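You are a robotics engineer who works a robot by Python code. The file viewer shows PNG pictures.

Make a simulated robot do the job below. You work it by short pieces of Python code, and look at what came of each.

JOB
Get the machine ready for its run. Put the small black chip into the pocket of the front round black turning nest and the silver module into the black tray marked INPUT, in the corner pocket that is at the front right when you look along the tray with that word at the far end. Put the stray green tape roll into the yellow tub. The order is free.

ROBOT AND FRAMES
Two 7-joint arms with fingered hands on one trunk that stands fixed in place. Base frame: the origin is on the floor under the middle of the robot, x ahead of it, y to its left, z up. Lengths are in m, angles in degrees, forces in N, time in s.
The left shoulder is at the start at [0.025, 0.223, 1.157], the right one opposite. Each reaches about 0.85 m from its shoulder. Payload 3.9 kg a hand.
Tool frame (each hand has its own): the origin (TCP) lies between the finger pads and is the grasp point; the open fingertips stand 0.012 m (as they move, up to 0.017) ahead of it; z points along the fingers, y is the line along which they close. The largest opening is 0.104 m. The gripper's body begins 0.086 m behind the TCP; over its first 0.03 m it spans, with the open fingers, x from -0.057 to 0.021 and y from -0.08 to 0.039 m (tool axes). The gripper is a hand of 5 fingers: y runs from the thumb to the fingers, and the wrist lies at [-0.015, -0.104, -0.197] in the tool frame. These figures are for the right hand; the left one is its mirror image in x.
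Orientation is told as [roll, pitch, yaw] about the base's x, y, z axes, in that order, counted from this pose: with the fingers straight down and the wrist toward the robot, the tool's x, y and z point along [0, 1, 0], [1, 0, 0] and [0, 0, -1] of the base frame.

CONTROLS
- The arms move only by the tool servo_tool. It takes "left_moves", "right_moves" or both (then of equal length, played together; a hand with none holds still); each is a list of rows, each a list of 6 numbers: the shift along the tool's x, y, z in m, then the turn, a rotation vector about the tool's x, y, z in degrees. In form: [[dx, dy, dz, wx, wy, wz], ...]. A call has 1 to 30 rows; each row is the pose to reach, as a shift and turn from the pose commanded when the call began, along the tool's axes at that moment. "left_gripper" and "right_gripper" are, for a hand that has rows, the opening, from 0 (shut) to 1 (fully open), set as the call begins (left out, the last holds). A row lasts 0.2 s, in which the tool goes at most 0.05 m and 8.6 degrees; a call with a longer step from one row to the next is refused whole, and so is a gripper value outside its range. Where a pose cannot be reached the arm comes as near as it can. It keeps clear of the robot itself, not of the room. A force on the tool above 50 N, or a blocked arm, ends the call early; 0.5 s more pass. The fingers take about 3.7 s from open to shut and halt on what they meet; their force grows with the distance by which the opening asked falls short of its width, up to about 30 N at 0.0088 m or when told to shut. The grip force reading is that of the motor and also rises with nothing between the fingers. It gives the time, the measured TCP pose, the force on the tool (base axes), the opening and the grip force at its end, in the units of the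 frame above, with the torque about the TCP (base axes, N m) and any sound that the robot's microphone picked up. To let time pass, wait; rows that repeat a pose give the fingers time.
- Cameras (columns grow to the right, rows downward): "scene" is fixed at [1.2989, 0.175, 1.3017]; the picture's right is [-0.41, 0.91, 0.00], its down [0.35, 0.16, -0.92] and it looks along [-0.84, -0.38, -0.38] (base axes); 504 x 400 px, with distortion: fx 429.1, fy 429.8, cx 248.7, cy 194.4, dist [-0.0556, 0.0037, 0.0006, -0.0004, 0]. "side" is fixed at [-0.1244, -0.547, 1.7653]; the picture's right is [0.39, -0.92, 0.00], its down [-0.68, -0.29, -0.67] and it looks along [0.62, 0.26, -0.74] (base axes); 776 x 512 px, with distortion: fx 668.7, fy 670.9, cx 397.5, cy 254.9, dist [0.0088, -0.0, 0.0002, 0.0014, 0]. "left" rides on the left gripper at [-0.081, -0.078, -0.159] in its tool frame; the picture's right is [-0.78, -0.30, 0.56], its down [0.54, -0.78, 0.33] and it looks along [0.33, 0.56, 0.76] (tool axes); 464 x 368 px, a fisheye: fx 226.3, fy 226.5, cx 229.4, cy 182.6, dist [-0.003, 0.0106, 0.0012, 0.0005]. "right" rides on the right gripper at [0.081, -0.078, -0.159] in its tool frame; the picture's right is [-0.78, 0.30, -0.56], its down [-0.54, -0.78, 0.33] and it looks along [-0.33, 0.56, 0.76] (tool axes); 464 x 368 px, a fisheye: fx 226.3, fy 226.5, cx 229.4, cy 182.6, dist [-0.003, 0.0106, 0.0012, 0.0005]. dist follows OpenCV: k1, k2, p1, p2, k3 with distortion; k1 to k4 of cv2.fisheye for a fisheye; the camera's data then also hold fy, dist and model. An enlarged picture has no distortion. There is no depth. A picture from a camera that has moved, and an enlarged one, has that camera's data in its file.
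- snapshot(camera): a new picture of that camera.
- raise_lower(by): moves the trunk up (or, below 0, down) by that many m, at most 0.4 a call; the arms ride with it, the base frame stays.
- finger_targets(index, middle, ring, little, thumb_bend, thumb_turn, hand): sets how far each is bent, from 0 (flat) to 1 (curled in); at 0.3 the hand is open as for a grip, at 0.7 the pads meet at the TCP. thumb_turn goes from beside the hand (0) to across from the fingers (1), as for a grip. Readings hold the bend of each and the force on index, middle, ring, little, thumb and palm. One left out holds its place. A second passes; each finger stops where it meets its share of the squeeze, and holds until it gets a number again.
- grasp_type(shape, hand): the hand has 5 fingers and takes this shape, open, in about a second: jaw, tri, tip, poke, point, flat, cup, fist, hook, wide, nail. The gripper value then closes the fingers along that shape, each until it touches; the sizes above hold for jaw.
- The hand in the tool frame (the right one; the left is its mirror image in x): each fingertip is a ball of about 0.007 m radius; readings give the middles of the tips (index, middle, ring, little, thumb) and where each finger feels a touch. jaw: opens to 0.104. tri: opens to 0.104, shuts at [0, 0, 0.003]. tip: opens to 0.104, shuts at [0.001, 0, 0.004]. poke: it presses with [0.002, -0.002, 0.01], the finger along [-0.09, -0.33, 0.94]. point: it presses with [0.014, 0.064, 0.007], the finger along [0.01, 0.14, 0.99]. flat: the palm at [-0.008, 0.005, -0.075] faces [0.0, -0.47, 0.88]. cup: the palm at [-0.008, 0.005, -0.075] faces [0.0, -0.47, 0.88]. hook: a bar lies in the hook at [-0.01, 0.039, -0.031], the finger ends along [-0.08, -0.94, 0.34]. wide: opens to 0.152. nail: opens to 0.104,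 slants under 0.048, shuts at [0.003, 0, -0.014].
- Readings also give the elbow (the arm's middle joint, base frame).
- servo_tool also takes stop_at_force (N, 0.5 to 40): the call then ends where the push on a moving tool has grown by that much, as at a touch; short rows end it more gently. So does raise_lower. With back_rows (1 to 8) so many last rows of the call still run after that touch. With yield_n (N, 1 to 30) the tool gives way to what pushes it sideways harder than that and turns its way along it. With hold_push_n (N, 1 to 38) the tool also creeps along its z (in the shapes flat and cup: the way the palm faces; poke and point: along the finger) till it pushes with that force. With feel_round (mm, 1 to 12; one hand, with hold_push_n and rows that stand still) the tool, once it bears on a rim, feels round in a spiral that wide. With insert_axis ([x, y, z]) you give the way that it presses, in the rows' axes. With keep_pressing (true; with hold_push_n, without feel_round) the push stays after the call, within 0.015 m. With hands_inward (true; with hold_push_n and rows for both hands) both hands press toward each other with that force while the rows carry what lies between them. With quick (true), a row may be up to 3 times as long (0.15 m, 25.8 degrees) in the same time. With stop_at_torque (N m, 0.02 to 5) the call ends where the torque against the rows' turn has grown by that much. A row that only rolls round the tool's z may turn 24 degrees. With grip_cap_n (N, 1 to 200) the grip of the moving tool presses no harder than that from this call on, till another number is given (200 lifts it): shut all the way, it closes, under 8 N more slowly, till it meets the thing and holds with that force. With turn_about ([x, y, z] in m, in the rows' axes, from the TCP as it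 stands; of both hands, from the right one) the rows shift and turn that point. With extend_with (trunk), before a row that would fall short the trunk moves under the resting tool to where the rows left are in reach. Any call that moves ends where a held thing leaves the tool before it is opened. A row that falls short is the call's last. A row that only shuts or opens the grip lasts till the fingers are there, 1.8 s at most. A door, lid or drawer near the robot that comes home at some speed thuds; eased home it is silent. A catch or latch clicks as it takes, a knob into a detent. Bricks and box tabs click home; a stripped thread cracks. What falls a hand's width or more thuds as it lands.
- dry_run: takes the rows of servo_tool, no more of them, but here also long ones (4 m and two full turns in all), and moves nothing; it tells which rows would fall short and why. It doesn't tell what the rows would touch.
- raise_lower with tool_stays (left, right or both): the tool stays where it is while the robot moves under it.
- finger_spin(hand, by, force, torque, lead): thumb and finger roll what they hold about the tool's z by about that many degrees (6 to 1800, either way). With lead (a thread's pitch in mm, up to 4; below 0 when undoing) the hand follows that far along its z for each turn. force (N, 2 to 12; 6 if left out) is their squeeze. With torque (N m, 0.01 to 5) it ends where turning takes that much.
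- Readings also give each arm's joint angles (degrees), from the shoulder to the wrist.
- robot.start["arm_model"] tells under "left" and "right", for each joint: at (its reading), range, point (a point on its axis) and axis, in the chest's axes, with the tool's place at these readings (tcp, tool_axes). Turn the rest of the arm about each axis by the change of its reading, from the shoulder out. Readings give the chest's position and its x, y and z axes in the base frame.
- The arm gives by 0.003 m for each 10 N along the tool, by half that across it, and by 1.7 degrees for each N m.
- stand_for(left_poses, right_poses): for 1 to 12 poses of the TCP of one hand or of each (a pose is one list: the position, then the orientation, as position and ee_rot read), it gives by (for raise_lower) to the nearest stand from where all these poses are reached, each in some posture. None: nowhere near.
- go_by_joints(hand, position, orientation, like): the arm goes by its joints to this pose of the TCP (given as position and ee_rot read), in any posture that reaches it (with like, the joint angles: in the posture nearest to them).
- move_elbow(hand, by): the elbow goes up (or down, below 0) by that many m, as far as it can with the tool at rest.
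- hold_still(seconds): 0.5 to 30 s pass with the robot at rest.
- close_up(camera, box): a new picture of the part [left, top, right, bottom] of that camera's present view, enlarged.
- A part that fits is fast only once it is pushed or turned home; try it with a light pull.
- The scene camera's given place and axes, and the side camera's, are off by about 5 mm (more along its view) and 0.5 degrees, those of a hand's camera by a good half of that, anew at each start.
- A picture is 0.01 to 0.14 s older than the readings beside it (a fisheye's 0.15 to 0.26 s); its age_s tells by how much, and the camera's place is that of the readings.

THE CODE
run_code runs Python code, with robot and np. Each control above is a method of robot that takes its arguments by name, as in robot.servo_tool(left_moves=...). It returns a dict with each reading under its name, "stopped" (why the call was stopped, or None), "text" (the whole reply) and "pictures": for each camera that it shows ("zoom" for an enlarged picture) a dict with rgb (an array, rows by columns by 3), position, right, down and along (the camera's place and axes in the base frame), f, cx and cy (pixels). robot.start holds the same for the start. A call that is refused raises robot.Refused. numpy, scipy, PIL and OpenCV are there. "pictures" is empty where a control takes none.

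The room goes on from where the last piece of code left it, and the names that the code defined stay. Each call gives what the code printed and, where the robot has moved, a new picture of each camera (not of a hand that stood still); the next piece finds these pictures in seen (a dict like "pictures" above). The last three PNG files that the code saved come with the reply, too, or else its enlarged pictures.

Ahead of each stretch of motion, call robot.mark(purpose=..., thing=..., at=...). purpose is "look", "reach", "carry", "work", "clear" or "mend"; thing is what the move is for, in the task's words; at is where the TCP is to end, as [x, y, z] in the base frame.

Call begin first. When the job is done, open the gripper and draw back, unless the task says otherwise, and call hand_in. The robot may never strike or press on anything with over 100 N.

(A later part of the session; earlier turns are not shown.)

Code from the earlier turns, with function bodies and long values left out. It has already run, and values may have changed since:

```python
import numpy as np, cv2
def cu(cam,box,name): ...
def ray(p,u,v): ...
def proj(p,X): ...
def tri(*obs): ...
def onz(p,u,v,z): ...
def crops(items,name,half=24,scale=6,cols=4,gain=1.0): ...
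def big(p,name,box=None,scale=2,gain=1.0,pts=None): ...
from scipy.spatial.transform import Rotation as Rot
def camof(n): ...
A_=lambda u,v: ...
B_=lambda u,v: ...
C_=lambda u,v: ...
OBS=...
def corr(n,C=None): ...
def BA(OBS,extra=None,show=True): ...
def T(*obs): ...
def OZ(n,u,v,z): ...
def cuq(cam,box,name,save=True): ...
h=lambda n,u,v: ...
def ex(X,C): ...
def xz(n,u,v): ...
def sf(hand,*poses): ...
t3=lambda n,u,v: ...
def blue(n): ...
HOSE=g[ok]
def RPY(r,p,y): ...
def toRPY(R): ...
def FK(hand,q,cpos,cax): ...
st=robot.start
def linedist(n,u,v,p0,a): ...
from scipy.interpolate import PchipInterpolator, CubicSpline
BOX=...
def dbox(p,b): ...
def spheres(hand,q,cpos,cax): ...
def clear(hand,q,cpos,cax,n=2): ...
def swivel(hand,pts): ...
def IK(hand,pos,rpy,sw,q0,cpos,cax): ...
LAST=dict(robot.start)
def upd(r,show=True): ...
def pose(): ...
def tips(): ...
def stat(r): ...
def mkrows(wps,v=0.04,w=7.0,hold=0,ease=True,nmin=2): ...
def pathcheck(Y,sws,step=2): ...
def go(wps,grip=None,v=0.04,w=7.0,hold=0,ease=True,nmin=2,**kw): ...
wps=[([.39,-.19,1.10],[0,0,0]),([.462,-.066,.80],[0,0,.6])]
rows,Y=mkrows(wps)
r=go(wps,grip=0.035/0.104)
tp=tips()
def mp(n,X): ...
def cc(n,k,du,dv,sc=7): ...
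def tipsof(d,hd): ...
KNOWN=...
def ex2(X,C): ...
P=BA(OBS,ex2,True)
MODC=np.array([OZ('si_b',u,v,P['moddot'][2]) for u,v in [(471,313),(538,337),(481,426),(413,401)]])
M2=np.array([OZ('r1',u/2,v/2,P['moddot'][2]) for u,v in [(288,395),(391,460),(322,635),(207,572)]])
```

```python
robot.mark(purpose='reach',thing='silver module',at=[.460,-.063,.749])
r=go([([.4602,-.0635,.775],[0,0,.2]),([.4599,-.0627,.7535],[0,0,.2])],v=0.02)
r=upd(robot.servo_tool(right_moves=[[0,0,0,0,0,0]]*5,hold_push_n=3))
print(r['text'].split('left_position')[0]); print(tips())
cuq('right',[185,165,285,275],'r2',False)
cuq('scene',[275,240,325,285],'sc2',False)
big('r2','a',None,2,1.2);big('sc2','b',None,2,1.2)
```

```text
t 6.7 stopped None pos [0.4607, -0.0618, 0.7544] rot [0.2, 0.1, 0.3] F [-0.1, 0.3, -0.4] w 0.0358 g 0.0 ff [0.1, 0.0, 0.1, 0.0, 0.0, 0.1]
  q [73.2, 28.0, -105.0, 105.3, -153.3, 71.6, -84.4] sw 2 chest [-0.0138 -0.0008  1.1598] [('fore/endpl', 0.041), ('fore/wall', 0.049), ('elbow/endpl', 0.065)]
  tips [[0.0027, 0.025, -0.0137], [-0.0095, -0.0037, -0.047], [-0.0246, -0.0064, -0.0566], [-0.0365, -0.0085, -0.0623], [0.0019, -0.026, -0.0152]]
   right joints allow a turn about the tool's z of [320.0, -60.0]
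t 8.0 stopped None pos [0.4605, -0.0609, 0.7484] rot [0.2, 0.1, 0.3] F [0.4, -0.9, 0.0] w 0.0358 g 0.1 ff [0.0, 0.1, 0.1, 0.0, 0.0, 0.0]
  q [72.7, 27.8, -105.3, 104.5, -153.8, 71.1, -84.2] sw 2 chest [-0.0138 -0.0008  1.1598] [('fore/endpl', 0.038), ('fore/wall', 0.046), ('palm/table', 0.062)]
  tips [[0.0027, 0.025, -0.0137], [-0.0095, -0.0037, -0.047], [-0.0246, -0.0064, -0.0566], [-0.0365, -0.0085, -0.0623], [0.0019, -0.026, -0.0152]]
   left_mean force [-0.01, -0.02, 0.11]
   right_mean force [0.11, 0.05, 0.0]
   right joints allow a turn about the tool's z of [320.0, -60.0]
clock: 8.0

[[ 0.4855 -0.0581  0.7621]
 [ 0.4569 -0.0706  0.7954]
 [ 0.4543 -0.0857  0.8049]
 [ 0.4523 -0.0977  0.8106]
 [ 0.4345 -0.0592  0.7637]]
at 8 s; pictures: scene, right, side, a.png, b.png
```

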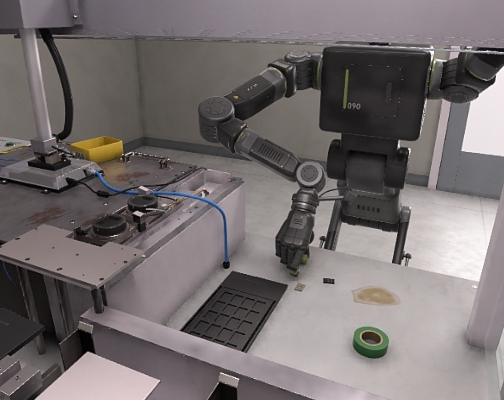

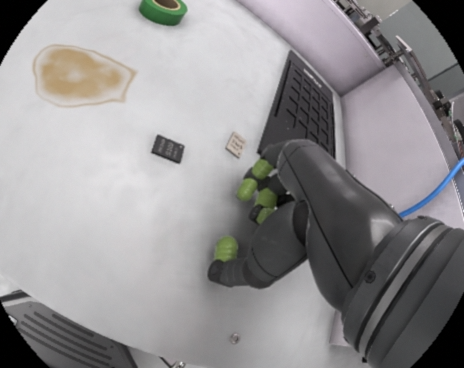

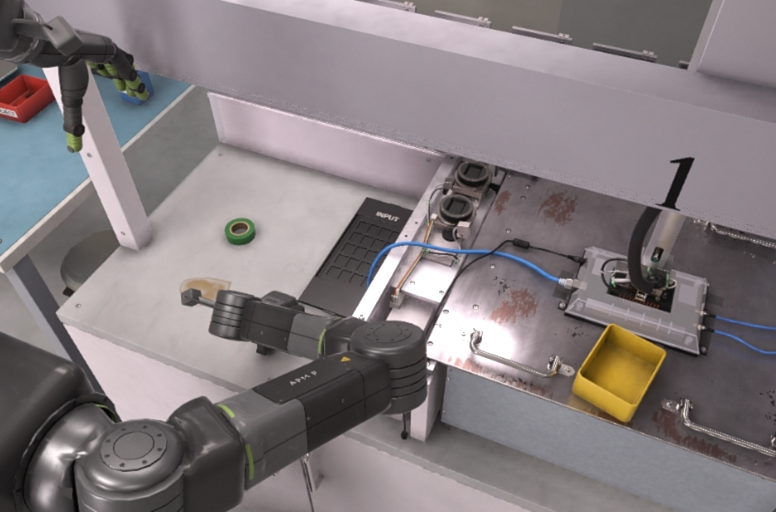

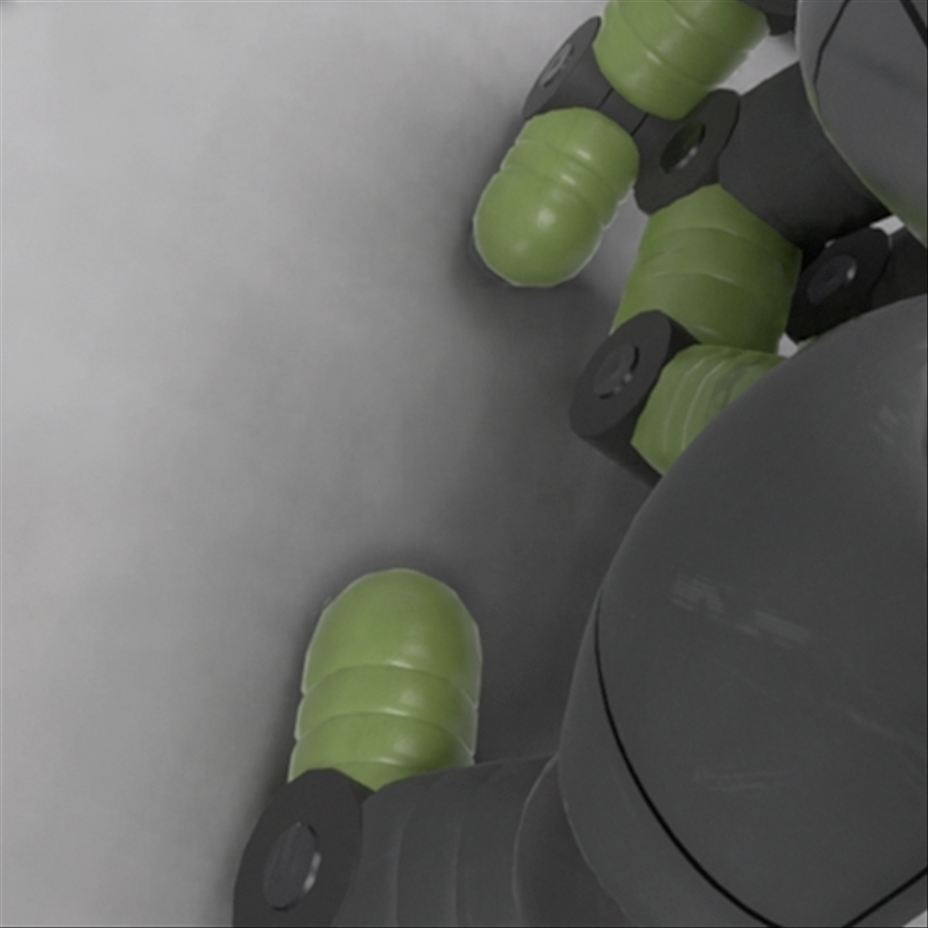

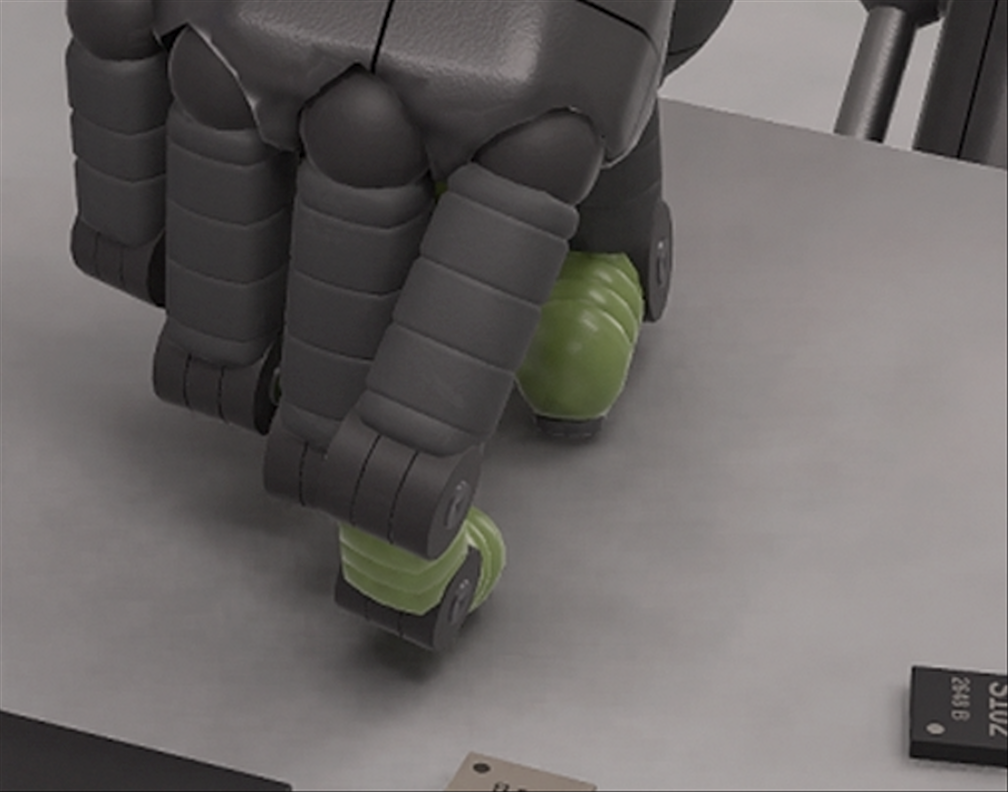

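```python
print(r['text'])
cuq('right',[205,115,275,185],'r3',False)
cuq('scene',[275,262,340,307],'sc3',False)
cuq('left',[305,170,375,230],'l3',False)
big('r3','a',None,2,1.2);big('sc3','b',None,2,1.2);big('l3','c',None,2,1.2)
```

```text
clock: 8.0
left_position: [0.3677, 0.0458, 1.2704]
left_ee_rot: [0.0, 0.1, 0.0]
left_force: [-0.9, -0.7, -0.4]
left_mean force: [-0.01, -0.02, 0.11]
left_ft_torque: [0.0, 0.0, -0.03]
left_width: 0.1037
left_grasp_force: 0.0
left_shape: jaw
left_bend: [0.3, 0.3, 0.3, 0.3, 0.3, 0.97]
left_finger forces: [0.0, 0.0, 0.1, 0.0, 0.0, 0.0]
left_fingertips: [[-0.0062, 0.058, 0.0032], [0.0109, 0.0587, 0.0046], [0.0271, 0.0604, 0.0004], [0.0427, 0.0572, -0.0185], [-0.0002, -0.0594, 0.0017]]
left_joint angles: [131.4, 24.1, -72.4, 103.0, -84.4, 107.4, -100.1]
left_elbow: [0.2625, 0.3375, 1.3519]
right_position: [0.4605, -0.0609, 0.7484]
right_ee_rot: [0.2, 0.1, 0.3]
right_force: [0.4, -0.9, 0.0]
right_mean force: [0.11, 0.05, 0.0]
right_ft_torque: [-0.04, 0.03, -0.01]
right_width: 0.0358
right_grasp_force: 0.1
right_shape: nail
right_bend: [0.67, 0.93, 0.95, 0.96, 0.47, 1.0]
right_finger forces: [0.0, 0.1, 0.1, 0.0, 0.0, 0.0]
right_fingertips: [[0.0027, 0.025, -0.0137], [-0.0095, -0.0037, -0.047], [-0.0246, -0.0064, -0.0566], [-0.0365, -0.0085, -0.0623], [0.0019, -0.026, -0.0152]]
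right_joint angles: [72.7, 27.8, -105.3, 104.5, -153.8, 71.1, -84.2]
right_elbow: [0.3022, -0.3571, 1.048]
right joints allow a turn about the tool's z of: [320.0, -60.0]
trunk travel left (down, up): [-0.273, 0.118]
chest position: [-0.0138, -0.0008, 1.1598]
chest axes: [[0.9986, 0.0, -0.0522], [0.0, 1.0, 0.0001], [0.0522, -0.0001, 0.9986]]
at 8 s; pictures: a.png, b.png, c.png
```

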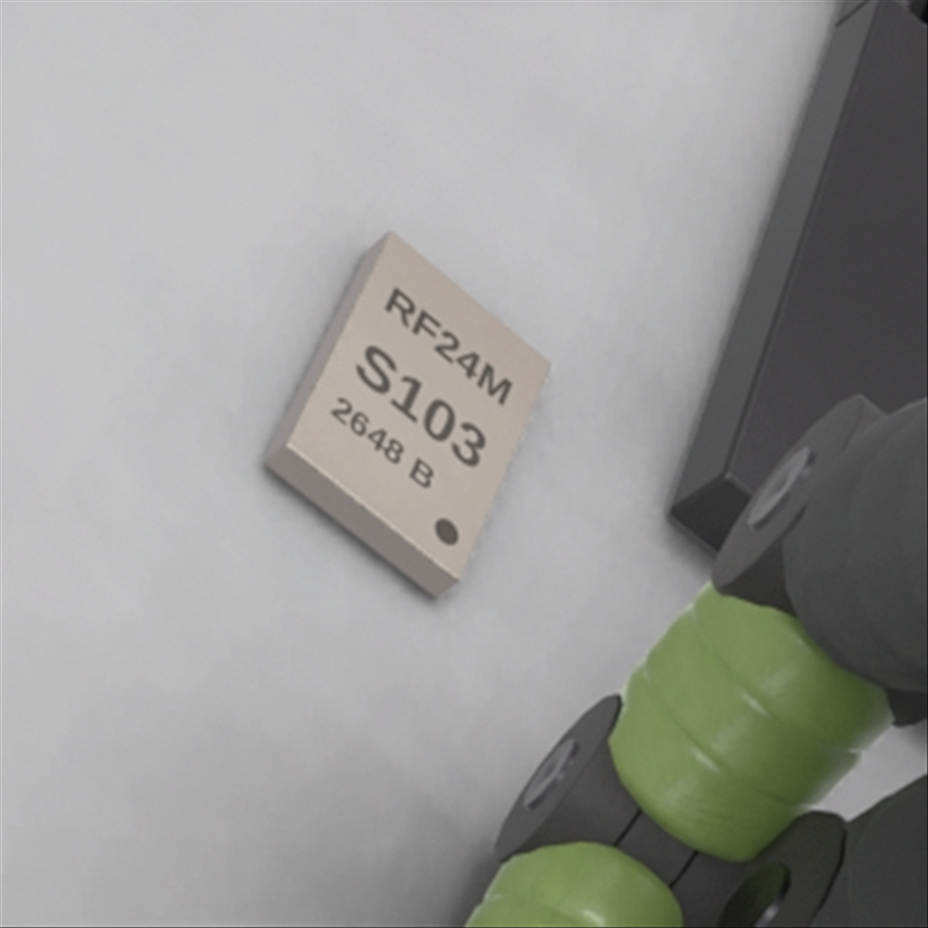

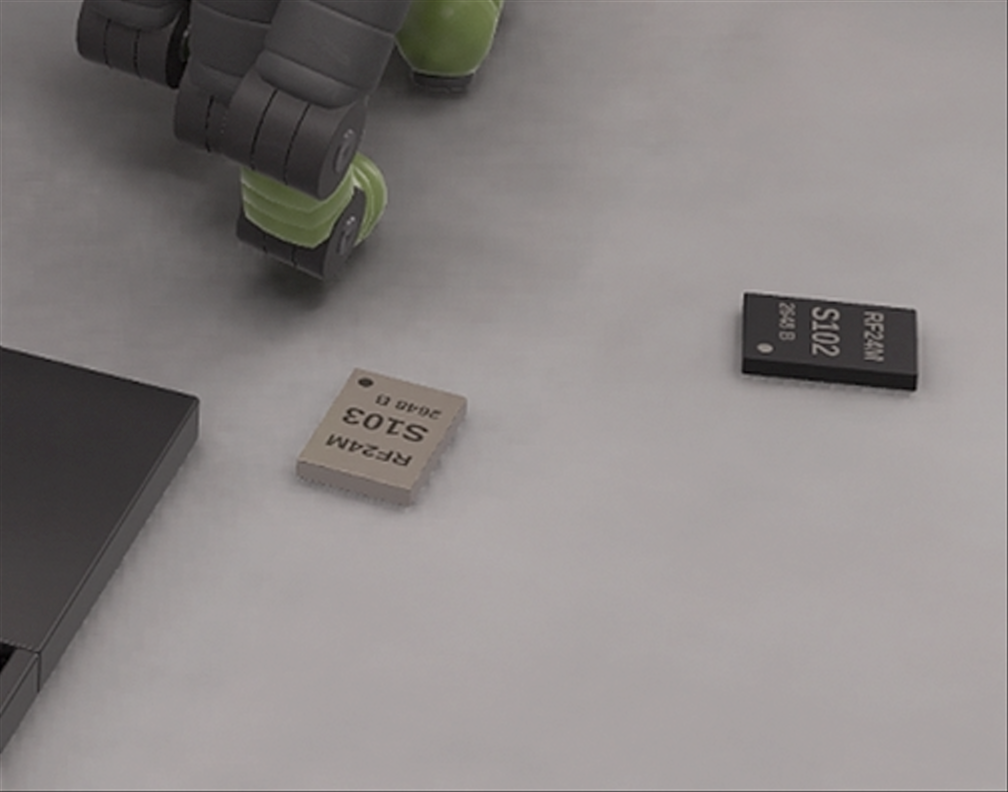

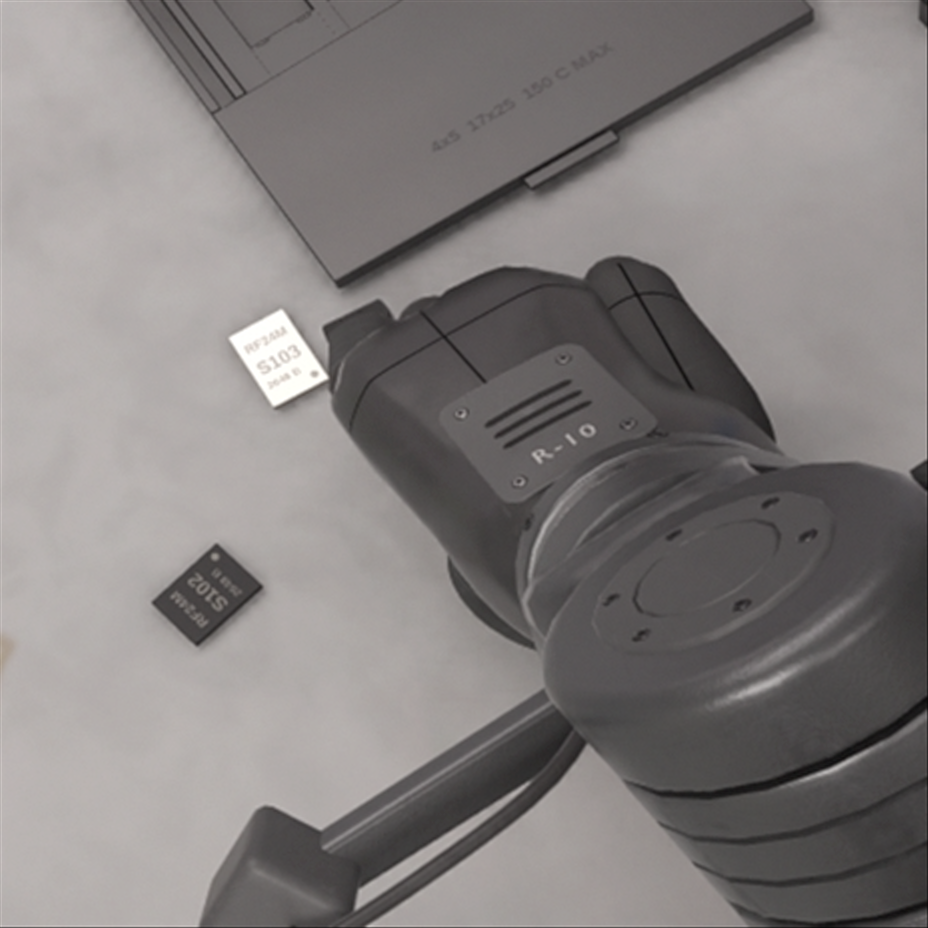

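```python
OBS['moddot2']=[h('r3',446.5,532),h('sc3',366,382),h('l3',314.5,374)]
OBS['chipdot']+=[h('l3',215.5,556),h('sc3',765,348)]
OBS['trayNL']+=[h('r3',727,473),h('l3',337,281)]
tp=tips();KNOWN.update({'t2i':tp[0],'t2t':tp[4]})
OBS['t2t']=[h('r2',397,650),h('sc2',573,360)]
P=BA(OBS,ex2,True)
for k in KNOWN:
    if k in P: print(k,(P[k]-KNOWN[k])*1000)
def quad(n,pts,z,sc=2):
    q=np.array([OZ(n,u/sc,v/sc,z) for u,v in pts]);e=np.roll(q,-1,0)-q
    print(n,'c',q.mean(0),'len',np.linalg.norm(e,axis=1)*1000,'ang',np.round((np.degrees(np.arctan2(e[:,1],e[:,0]))+45)%90-45,1));return q
z=P['moddot2'][2]
quad('r3',[(391,231),(551,365),(459,580),(287,443)],z)
quad('sc3',[(412,487),(297,459),(355,368),(467,396)],z)
quad('l3',[(228,337),(281,308),(328,378),(274,407)],z)
print('bottom corner',T(h('sc3',411,505),h('r3',367,253)),T(h('r3',264,463),h('sc3',466,413)),'tray bottom',T(h('r3',668,515),h('sc3',198,437)))
```

```text
scene [ 0.8513 -2.6519 -1.0052] [-0.0656  0.3722 -0.2402]
side [ 1.7842 -3.0044  3.0685] [ 0.0368  0.0215 -0.072 ]
left [-0.2449  4.6697  1.1961] [ 0.1691 -0.0087  0.3765]
right [-1.5809  1.4385  0.8768] [-0.2155 -0.2501  0.0817]
chipdot [0.4908 0.006  0.7577] [('si_b', [-0.0, -0.2]), ('sc_b', [-0.4, -0.4]), ('l_b', [0.6, -0.1]), ('r_b', [-0.6, 0.4]), ('r1c', [-0.2, 0.7]), ('l3', [-1.3, -0.1]), ('sc3', [-0.1, 0.4])]
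moddot [ 0.4503 -0.0658  0.7576] [('si_b', [0.2, -0.1]), ('sc_b', [0.1, -0.2]), ('l_b', [0.4, -0.1]), ('r_b', [-0.1, 0.3]), ('r1', [-0.8, -0.6])]
tscrew [ 0.3697 -0.0994  0.7548] [('sc_a', [-0.1, 0.2]), ('l_b', [0.5, 0.2]), ('r_b', [-0.2, -0.7])]
trayNL [ 0.542  -0.0628  0.7617] [('si_b', [-0.5, 0.7]), ('sc_b', [-0.8, 0.4]), ('l_b', [0.4, 0.8]), ('r_b', [0.1, -0.6]), ('r1t', [-0.4, 0.8]), ('r3', [2.5, -1.5]), ('l3', [-2.0, 0.0])]
trayNR [ 0.5418 -0.1976  0.7615] [('sc_a', [0.7, -0.9]), ('l_tray', [-0.3, -0.5]), ('r_tray', [0.3, 0.1])]
trayFL [ 0.8566 -0.0648  0.7616] [('l_tray', [-0.0, 0.3]), ('r_tray', [0.2, -0.1])]
trayFR [ 0.8556 -0.1983  0.7616] [('l_tray', [-0.8, 0.2]), ('r_tray', [0.4, 0.7])]
nsFL [ 0.7064 -0.2998  0.9751] [('si_nest2', [-0.2, 0.2]), ('l_nest', [0.1, 0.2]), ('sc_nest', [-0.4, -0.1]), ('r_nest', [0.2, -0.4])]
nsFR [ 0.7065 -0.3357  0.9751] [('si_nest2', [0.3, 0.2]), ('l_nest', [-0.2, 0.0]), ('sc_nest', [0.4, 0.0]), ('r_nest', [-0.1, -0.3])]
nsNL [ 0.6696 -0.3     0.9751] [('si_nest2', [-0.0, -0.1]), ('l_nest', [0.2, 0.2]), ('sc_nest', [0.2, 0.3]), ('r_nest', [0.5, 0.1])]
nsNR [ 0.6701 -0.3359  0.975 ] [('si_nest2', [0.0, -0.2]), ('l_nest', [0.4, -0.2]), ('sc_nest', [0.5, 0.2]), ('r_nest', [0.4, -0.1])]
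npFL [ 0.7051 -0.3042  0.9746] [('si_nest2', [0.0, -0.1]), ('l_nest', [0.2, 0.4]), ('r_nest', [0.3, -0.1])]
npFR [ 0.7052 -0.3319  0.9746] [('si_nest2', [-0.0, 0.1]), ('l_nest', [0.0, 0.4]), ('sc_nest', [-0.2, -0.1]), ('r_nest', [0.2, -0.3])]
npNL [ 0.6711 -0.3039  0.9746] [('si_nest2', [-0.0, 0.2]), ('sc_nest', [-0.3, -0.2]), ('r_nest', [-0.4, -0.4])]
npNR [ 0.6712 -0.3318  0.9746] [('si_nest2', [0.1, 0.1]), ('l_nest', [-0.5, 0.2]), ('sc_nest', [-0.1, -0.4]), ('r_nest', [0.1, 0.2])]
nbFL [ 0.7017 -0.3079  0.9699] [('si_nest2', [0.2, -0.5]), ('l_nest', [0.9, 0.0]), ('r_nest', [-1.2, -0.0])]
nbFR [ 0.7018 -0.3277  0.9699] [('si_nest2', [-0.1, -0.5]), ('l_nest', [0.6, 0.0]), ('r_nest', [-0.4, 0.2])]
nbNR [ 0.6753 -0.3272  0.9702] [('l_nest', [0.4, 1.0]), ('sc_nest', [-0.8, 0.0]), ('r_nest', [-0.6, -0.3])]
ds1 [ 0.8116 -0.4134  0.9493] [('si_nest', [0.2, 0.0]), ('r_nest', [0.1, 0.3]), ('l_nest', [-0.3, 0.4])]
ds2 [ 0.7794 -0.4135  0.9492] [('si_nest', [-0.2, 0.1]), ('r_nest', [0.3, 0.1]), ('l_nest', [-0.1, -0.3])]
ds3 [ 0.6898 -0.4128  0.9492] [('si_nest', [-0.2, 0.2]), ('l_nest', [-0.2, -0.5])]
pkNR [ 0.6196 -0.1782  0.7603] [('sc_tr', [-0.2, 0.0]), ('r_tr', [-0.5, 0.5]), ('l_tr', [-0.3, -0.4])]
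pkNL [ 0.6195 -0.1584  0.7605] [('sc_tr', [0.2, 0.4]), ('r_tr', [0.1, -0.0]), ('l_tr', [0.5, 0.1])]
pkFL [ 0.6466 -0.1583  0.7604] [('sc_tr', [0.5, 0.3]), ('r_tr', [0.1, -0.4]), ('l_tr', [0.8, -0.3])]
pkFR [ 0.6464 -0.1782  0.7603] [('sc_tr', [0.1, 0.1]), ('r_tr', [-0.7, 0.7]), ('l_tr', [-0.2, -0.9])]
p4NR [ 0.62   -0.1033  0.7603] [('sc_tr', [0.5, -0.3]), ('r_tr', [1.0, 0.3]), ('l_tr', [-0.3, -0.7]), ('r1t', [-1.0, 0.3])]
p4NL [ 0.6201 -0.0833  0.7602] [('sc_tr', [0.6, -0.2]), ('r_tr', [0.6, -0.6]), ('l_tr', [0.5, -0.2])]
p4FR [ 0.6468 -0.1032  0.7602] [('sc_tr', [-0.4, -0.5]), ('r_tr', [-0.2, 0.1]), ('l_tr', [-0.6, -0.1]), ('r1t', [-0.6, -0.1])]
t1i [ 0.4877 -0.0651  0.8131] [('r1', [-2.1, -0.2]), ('sc1', [-0.4, -0.5])]
t1t [ 0.437  -0.0652  0.8141] [('r1', [1.1, 1.1]), ('sc1', [0.4, 0.2])]
t0t [ 0.2973 -0.2525  1.2839] [('si_th', [-0.2, 0.1]), ('Sright', [0.8, -0.7])]
l0t [0.3083 0.0432 1.2706] [('si_lh', [0.2, 0.1]), ('Sleft', [-0.5, -0.1])]
l0i [0.4258 0.0369 1.2686] [('si_lh', [0.3, -0.2]), ('Sleft', [-0.3, 0.6])]
moddot2 [ 0.5224 -0.0441  0.7574] [('r3', [1.0, 0.1]), ('sc3', [0.1, 0.2]), ('l3', [-0.1, 0.4])]
t2t [ 0.4347 -0.0596  0.7643] [('r2', [0.5, 0.5]), ('sc2', [0.3, 0.3])]
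t1i [ 0.8265 -0.4621  0.1624]
t1t [ 1.1788  0.5781 -0.2299]
t0t [-0.4247 -0.1432 -0.2644]
l0t [-0.6477  0.1713  0.2737]
l0i [-0.452  -0.099  -0.2145]
t2t [ 0.1861 -0.3804  0.6196]
r3 c [ 0.5315 -0.0384  0.7574] len [16.5146 24.1317 16.4463 24.1309] ang [-2.1 -1.6 -2.1 -1.4]
sc3 c [ 0.5319 -0.0386  0.7574] len [16.797  24.7509 16.7693 24.4166] ang [ 1.1 -1.3 -0.  -1.3]
l3 c [ 0.5322 -0.0388  0.7574] len [16.4698 24.8373 16.3489 24.9124] ang [-1.3 -1.7 -1.  -1.4]
bottom corner (array([ 0.5438, -0.0305,  0.7542]), [0.0, 0.0]) (array([ 0.5196, -0.0299,  0.7545]), [0.0, 0.0]) tray bottom (array([ 0.5413, -0.0628,  0.7545]), [0.0002, 0.0002])
at 8 s; pictures: none, as the robot has not moved
```

```python
robot.mark(purpose='mend',thing='silver module',at=[.5318,-.0405,.748])
r=go([([.468,-.059,.768],[0,0,0]),([.50,-.0495,.775],[0,0,-.8]),([.529,-.0412,.766],[0,0,-1.5]),([.5318,-.0405,.7495],[0,0,-1.5])],v=0.022)
print(tips())
cuq('right',[185,165,285,275],'r4',False)
cuq('scene',[275,255,325,300],'sc4',False)
big('r4','a',None,2,1.2);big('sc4','b',None,2,1.2)
```

```text
t 9.8 stopped None pos [0.5301, -0.0406, 0.7493] rot [-0.3, 0.2, -1.4] F [0.0, -0.3, 0.3] w 0.0358 g 0.1 ff [0.0, 0.1, 0.0, 0.2, 0.0, 0.0]
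  q [74.4, 20.0, -102.7, 87.3, -147.0, 65.2, -91.1] sw 2 chest [-0.0135 -0.0005  1.1598] [('fore/endpl', 0.041), ('fore/wall', 0.047), ('fore/bolt', 0.055)]
  tips [[0.0027, 0.025, -0.0137], [-0.0095, -0.0037, -0.047], [-0.0246, -0.0064, -0.0566], [-0.0365, -0.0085, -0.0623], [0.0019, -0.026, -0.0152]]
   right joints allow a turn about the tool's z of [100.0, -50.0]
[[ 0.5552 -0.0384  0.7629]
 [ 0.5263 -0.0498  0.7964]
 [ 0.5233 -0.0647  0.8061]
 [ 0.5209 -0.0766  0.8118]
 [ 0.5042 -0.038   0.7646]]
at 10 s; pictures: scene, right, side, a.png, b.png
```

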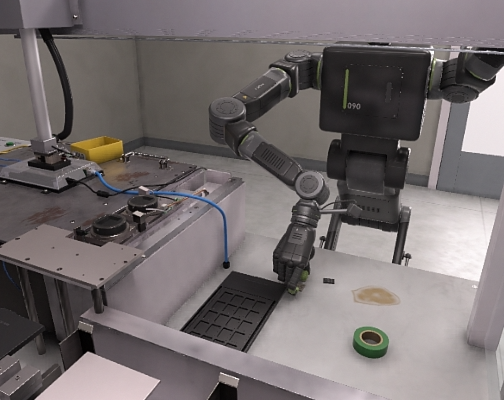

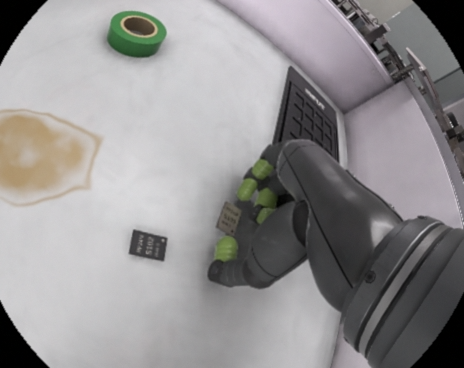

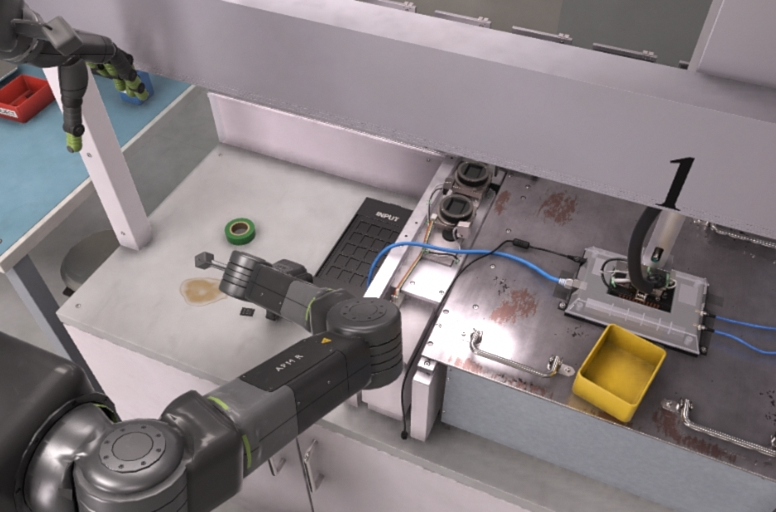

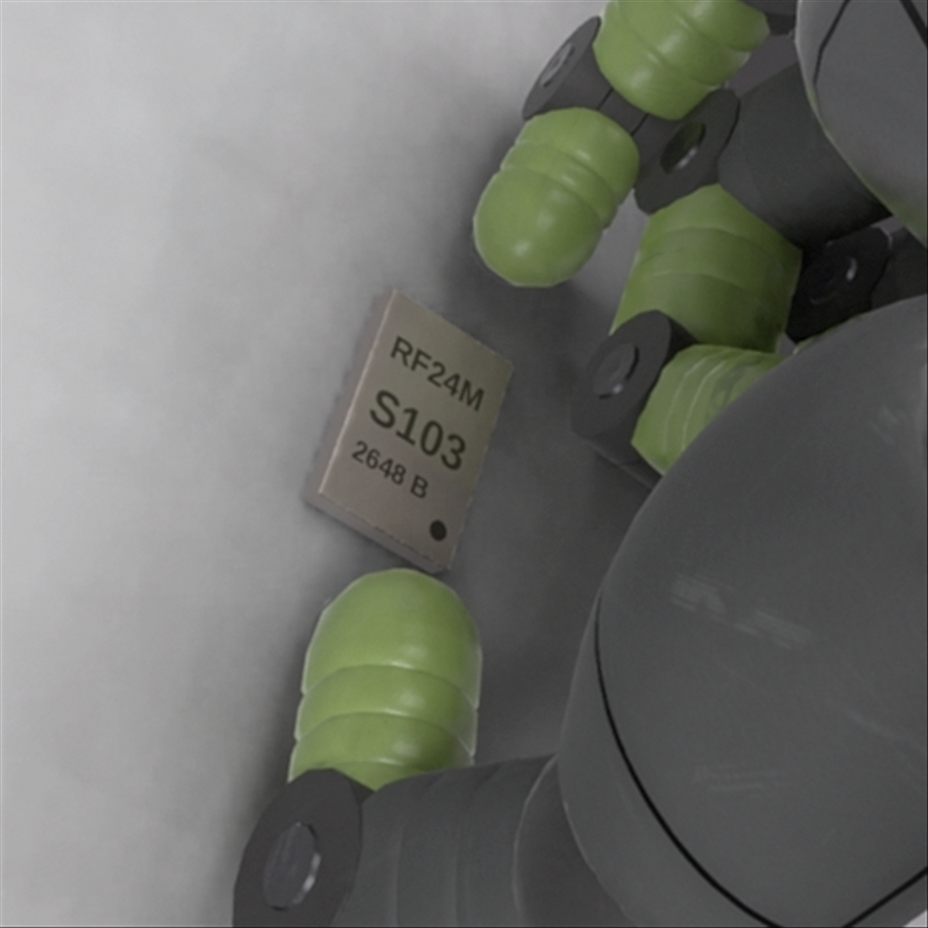

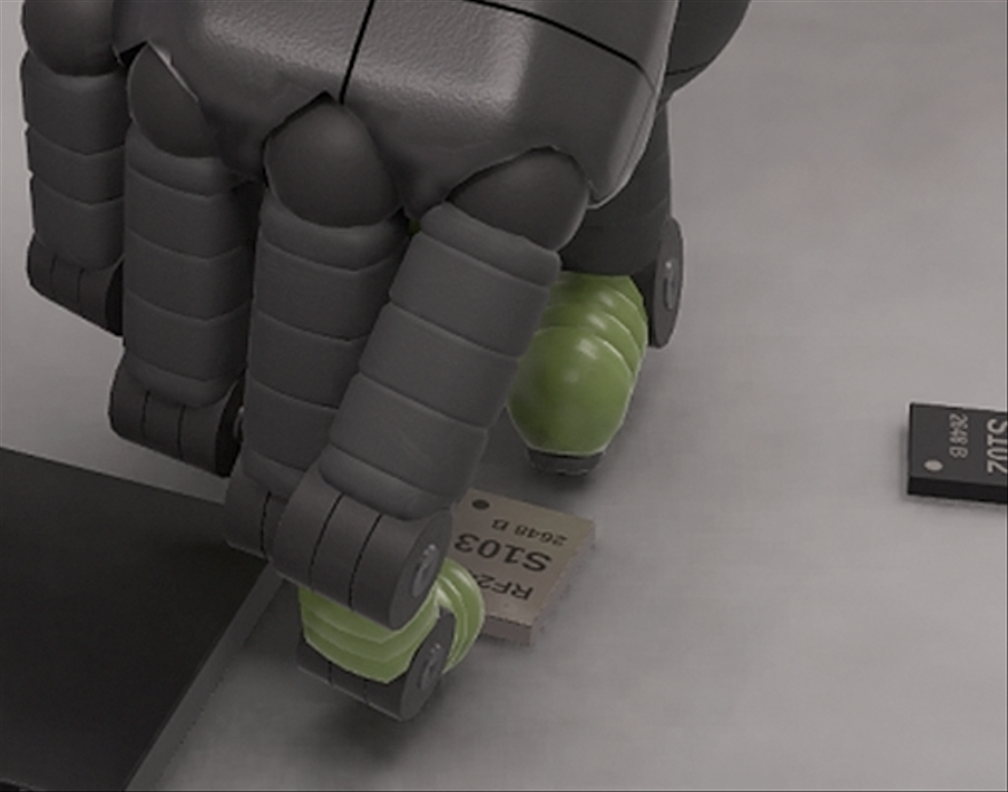

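```python
robot.mark(purpose='reach',thing='silver module',at=[.5316,-.0406,.746])
r=upd(robot.servo_tool(right_moves=[[0,0.0015,0.001,0,0,0]]*5,hold_push_n=3))
if r['right_mean force'][2]>1.0 or r['right_force'][2]>1.8:
    r=upd(robot.servo_tool(right_moves=[[0,0,0,0,0,0]]*2,hold_push_n=3,grip_cap_n=5,right_gripper=0))
print(tips())
cuq('right',[185,165,285,275],'r5',False)
cuq('scene',[275,255,325,300],'sc5',False)
big('r5','a',None,2,1.2);big('sc5','b',None,2,1.2)
```

```text
t 11.3 stopped None pos [0.5353, -0.0408, 0.7479] rot [0.0, -0.2, -1.3] F [-0.4, 0.2, 5.2] w 0.0345 g 0.1 ff [4.4, 0.0, 0.0, 0.0, 0.2, 0.1]
  q [74.1, 19.9, -102.8, 86.6, -147.4, 64.6, -91.0] sw 2 chest [-0.0141 -0.0006  1.1599] [('fore/endpl', 0.039), ('fore/wall', 0.045), ('fore/bolt', 0.054)]
  tips [[0.0013, 0.024, -0.0141], [-0.0095, -0.0037, -0.047], [-0.0246, -0.0064, -0.0566], [-0.0365, -0.0085, -0.0623], [0.001, -0.0249, -0.0146]]
   left_mean force [-0.04, -0.09, 0.12]
   right_mean force [0.14, -0.24, 3.28]
   right_touch [[0.0062, 0.0202, -0.0074], None, None, None, None]
   right joints allow a turn about the tool's z of [100.0, -50.0]
t 13.1 stopped None pos [0.5332, -0.0416, 0.7499] rot [-0.1, 0.0, -1.4] F [-1.6, -0.6, 4.3] w 0.0201 g 5.6 ff [7.7, 0.1, 0.0, 0.0, 7.7, 0.0]
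  q [74.2, 19.9, -102.8, 86.7, -147.1, 64.7, -91.2] sw 3 chest [-0.0142 -0.0006  1.1599] [('fore/endpl', 0.04), ('fore/wall', 0.046), ('fore/bolt', 0.054)]
  tips [[0.0025, 0.0164, -0.0138], [-0.0093, -0.0034, -0.055], [-0.0246, -0.0069, -0.0617], [-0.0358, -0.008, -0.0678], [0.0033, -0.0193, -0.0144]]
   left_mean force [0.04, -0.12, 0.03]
   right_mean force [-0.95, -0.4, 3.85]
   right_touch [[0.0014, 0.0118, -0.0071], None, None, None, [-0.0004, -0.0133, -0.0083]]
   right joints allow a turn about the tool's z of [100.0, -50.0]
[[ 0.5497 -0.0395  0.7637]
 [ 0.5296 -0.0507  0.8049]
 [ 0.5257 -0.0659  0.8116]
 [ 0.5243 -0.0771  0.8178]
 [ 0.514  -0.0378  0.7643]]
at 13 s; pictures: scene, right, side, a.png, b.png
```

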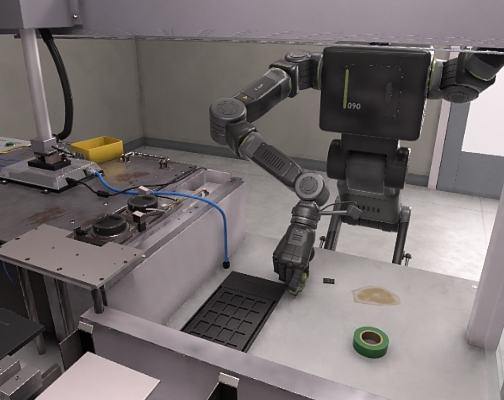

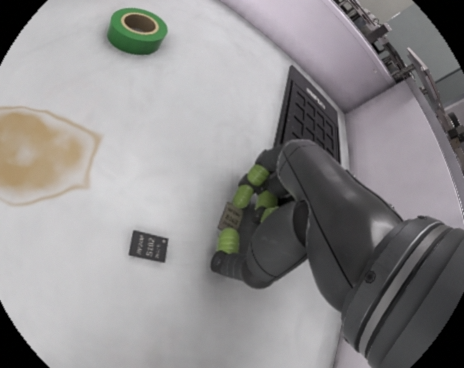

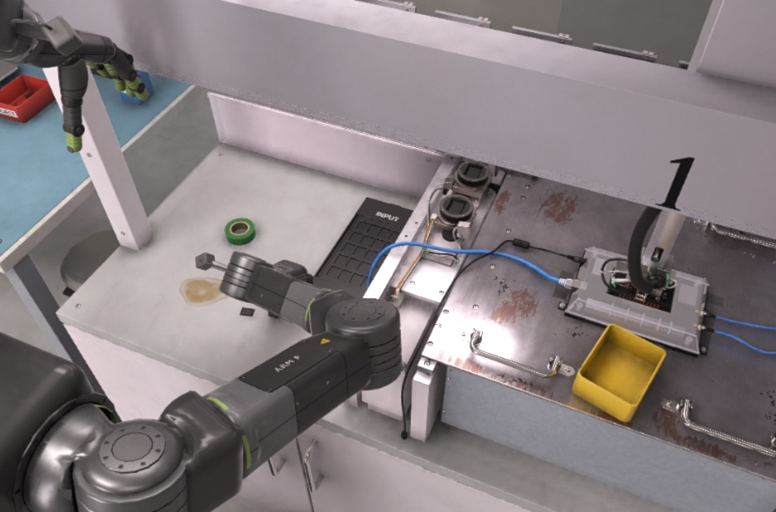

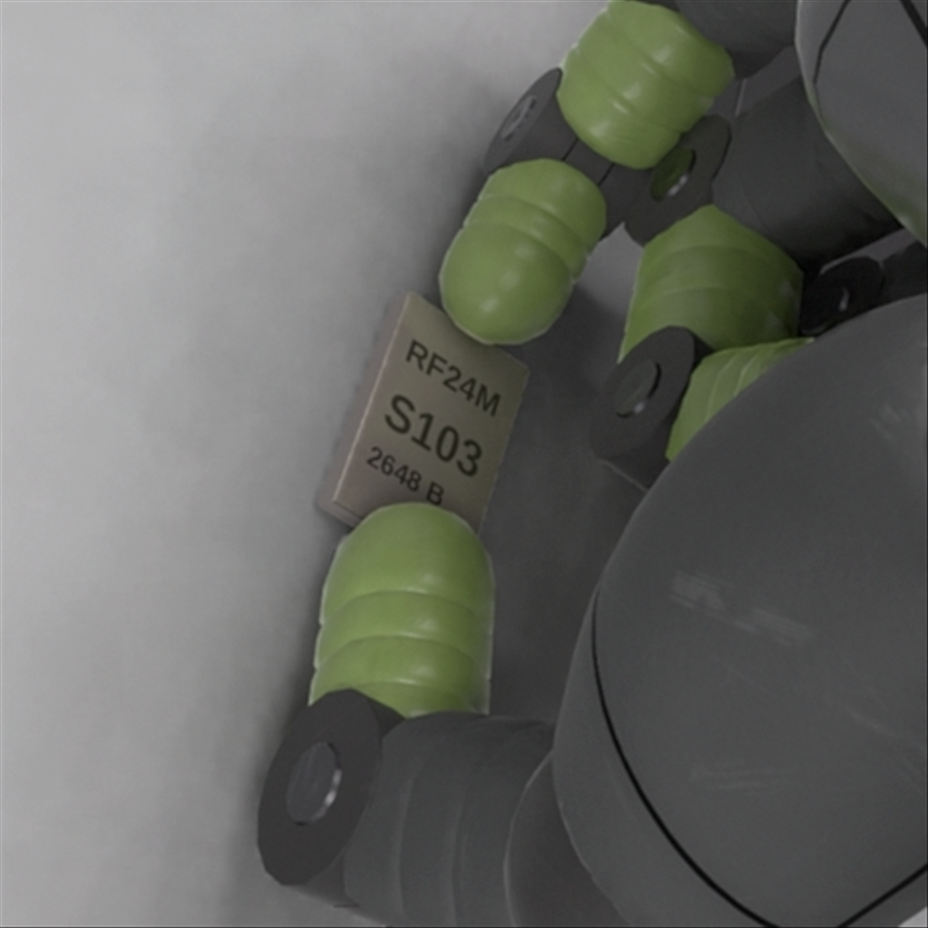

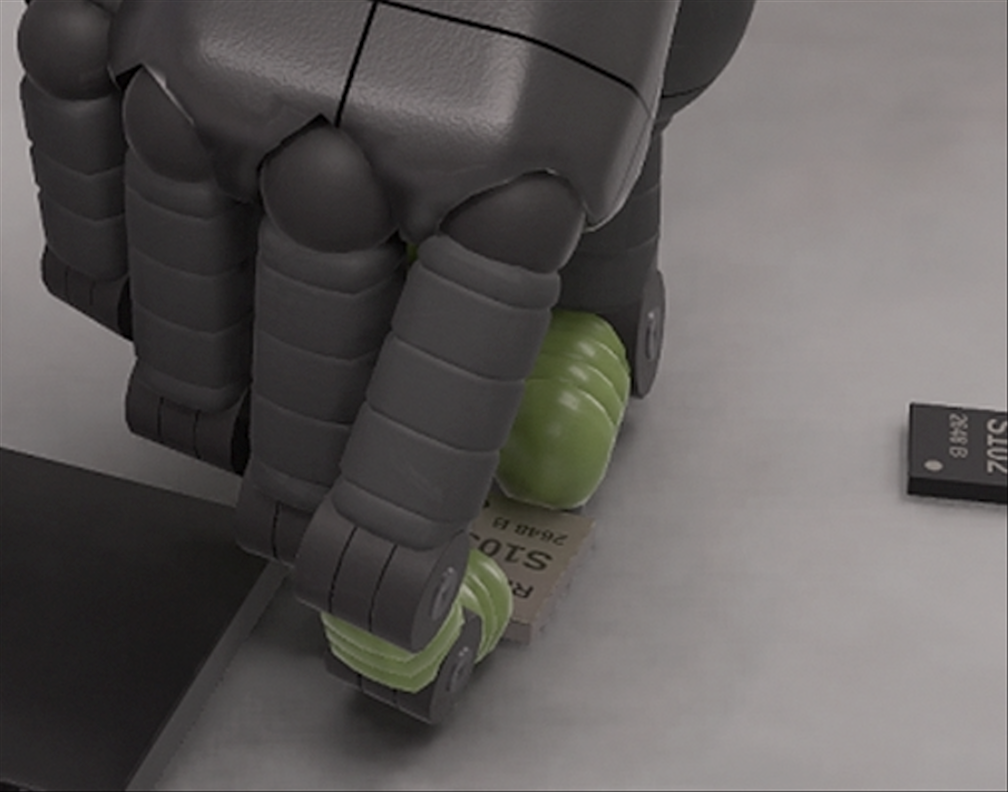

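```python
sh=np.array([-.003,.002,-.002])
BOX={k:(np.array(b[0])+sh,np.array(b[1])+sh) for k,b in BOX.items()};HOSE=HOSE+sh
POCK=np.mean([P[k] for k in ['pkNR','pkNL','pkFL','pkFR']],0);print(POCK)
robot.mark(purpose='carry',thing='silver module',at=[.6345,-.171,.756])
r=upd(robot.servo_tool(right_moves=[[0,0,-.008*i,0,0,0] for i in (1,2,3,4)]))
wps=[([.58,-.10,.787],[-2,0,-.7]),([.6345,-.171,.770],[-4,0,0])]
rows,Y=mkrows(wps+[([.6345,-.171,.755],[-4,0,0])],v=.03);print(robot.dry_run(right_moves=rows)['text']);pathcheck(Y,(-5,3,15,25))
cuq('right',[200,180,270,250],'r6',False)
cuq('scene',[275,245,325,290],'sc6',False)
big('r6','a',None,2,1.3);big('sc6','b',None,2,1.2)
```

```text
[ 0.633  -0.1683  0.7604]
t 14.4 stopped None pos [0.5332, -0.04, 0.7784] rot [-0.2, 0.0, -1.4] F [0.2, 0.3, -0.3] w 0.0197 g 5.2 ff [5.6, 0.0, 0.0, 0.0, 5.3, 0.0]
  q [77.2, 21.1, -101.5, 90.3, -144.4, 67.6, -92.1] sw 2 chest [-0.0135 -0.0006  1.1598] [('fore/endpl', 0.058), ('fore/wall', 0.065), ('fore/bolt', 0.068)]
  tips [[0.0027, 0.0174, -0.0127], [-0.0086, -0.0024, -0.0571], [-0.0243, -0.0047, -0.0644], [-0.0363, -0.0058, -0.0688], [0.0033, -0.0193, -0.0144]]
   right_touch [[-0.0018, 0.0126, -0.0075], None, None, None, [-0.0011, -0.013, -0.007]]
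   right joints allow a turn about the tool's z of [110.0, -50.0]
every row is in reach
right fingertips at the last pose, as now bent (base frame): [[0.651, -0.168, 0.768], [0.631, -0.177, 0.812], [0.629, -0.193, 0.821], [0.628, -0.204, 0.826], [0.615, -0.168, 0.77]]
sw -5 worst ('fore/bolt', 0.005, array([ 0.634, -0.171,  0.755])) ikerr 0.0 qend [  69.   27.  -87.   67. -141.   53. -124.]
sw 3 worst ('flange/hose', 0.009, array([ 0.634, -0.171,  0.765])) ikerr 0.0 qend [  74.   27.  -96.   67. -137.   50. -119.]
sw 15 worst ('flange/hose', 0.009, array([ 0.634, -0.171,  0.765])) ikerr 0.0 qend [  81.   25. -109.   67. -132.   45. -113.]
sw 25 worst ('flange/hose', 0.009, array([ 0.634, -0.171,  0.765])) ikerr 0.0 qend [  86.   23. -120.   67. -127.   41. -107.]
at 14 s; pictures: scene, right, side, a.png, b.png
```

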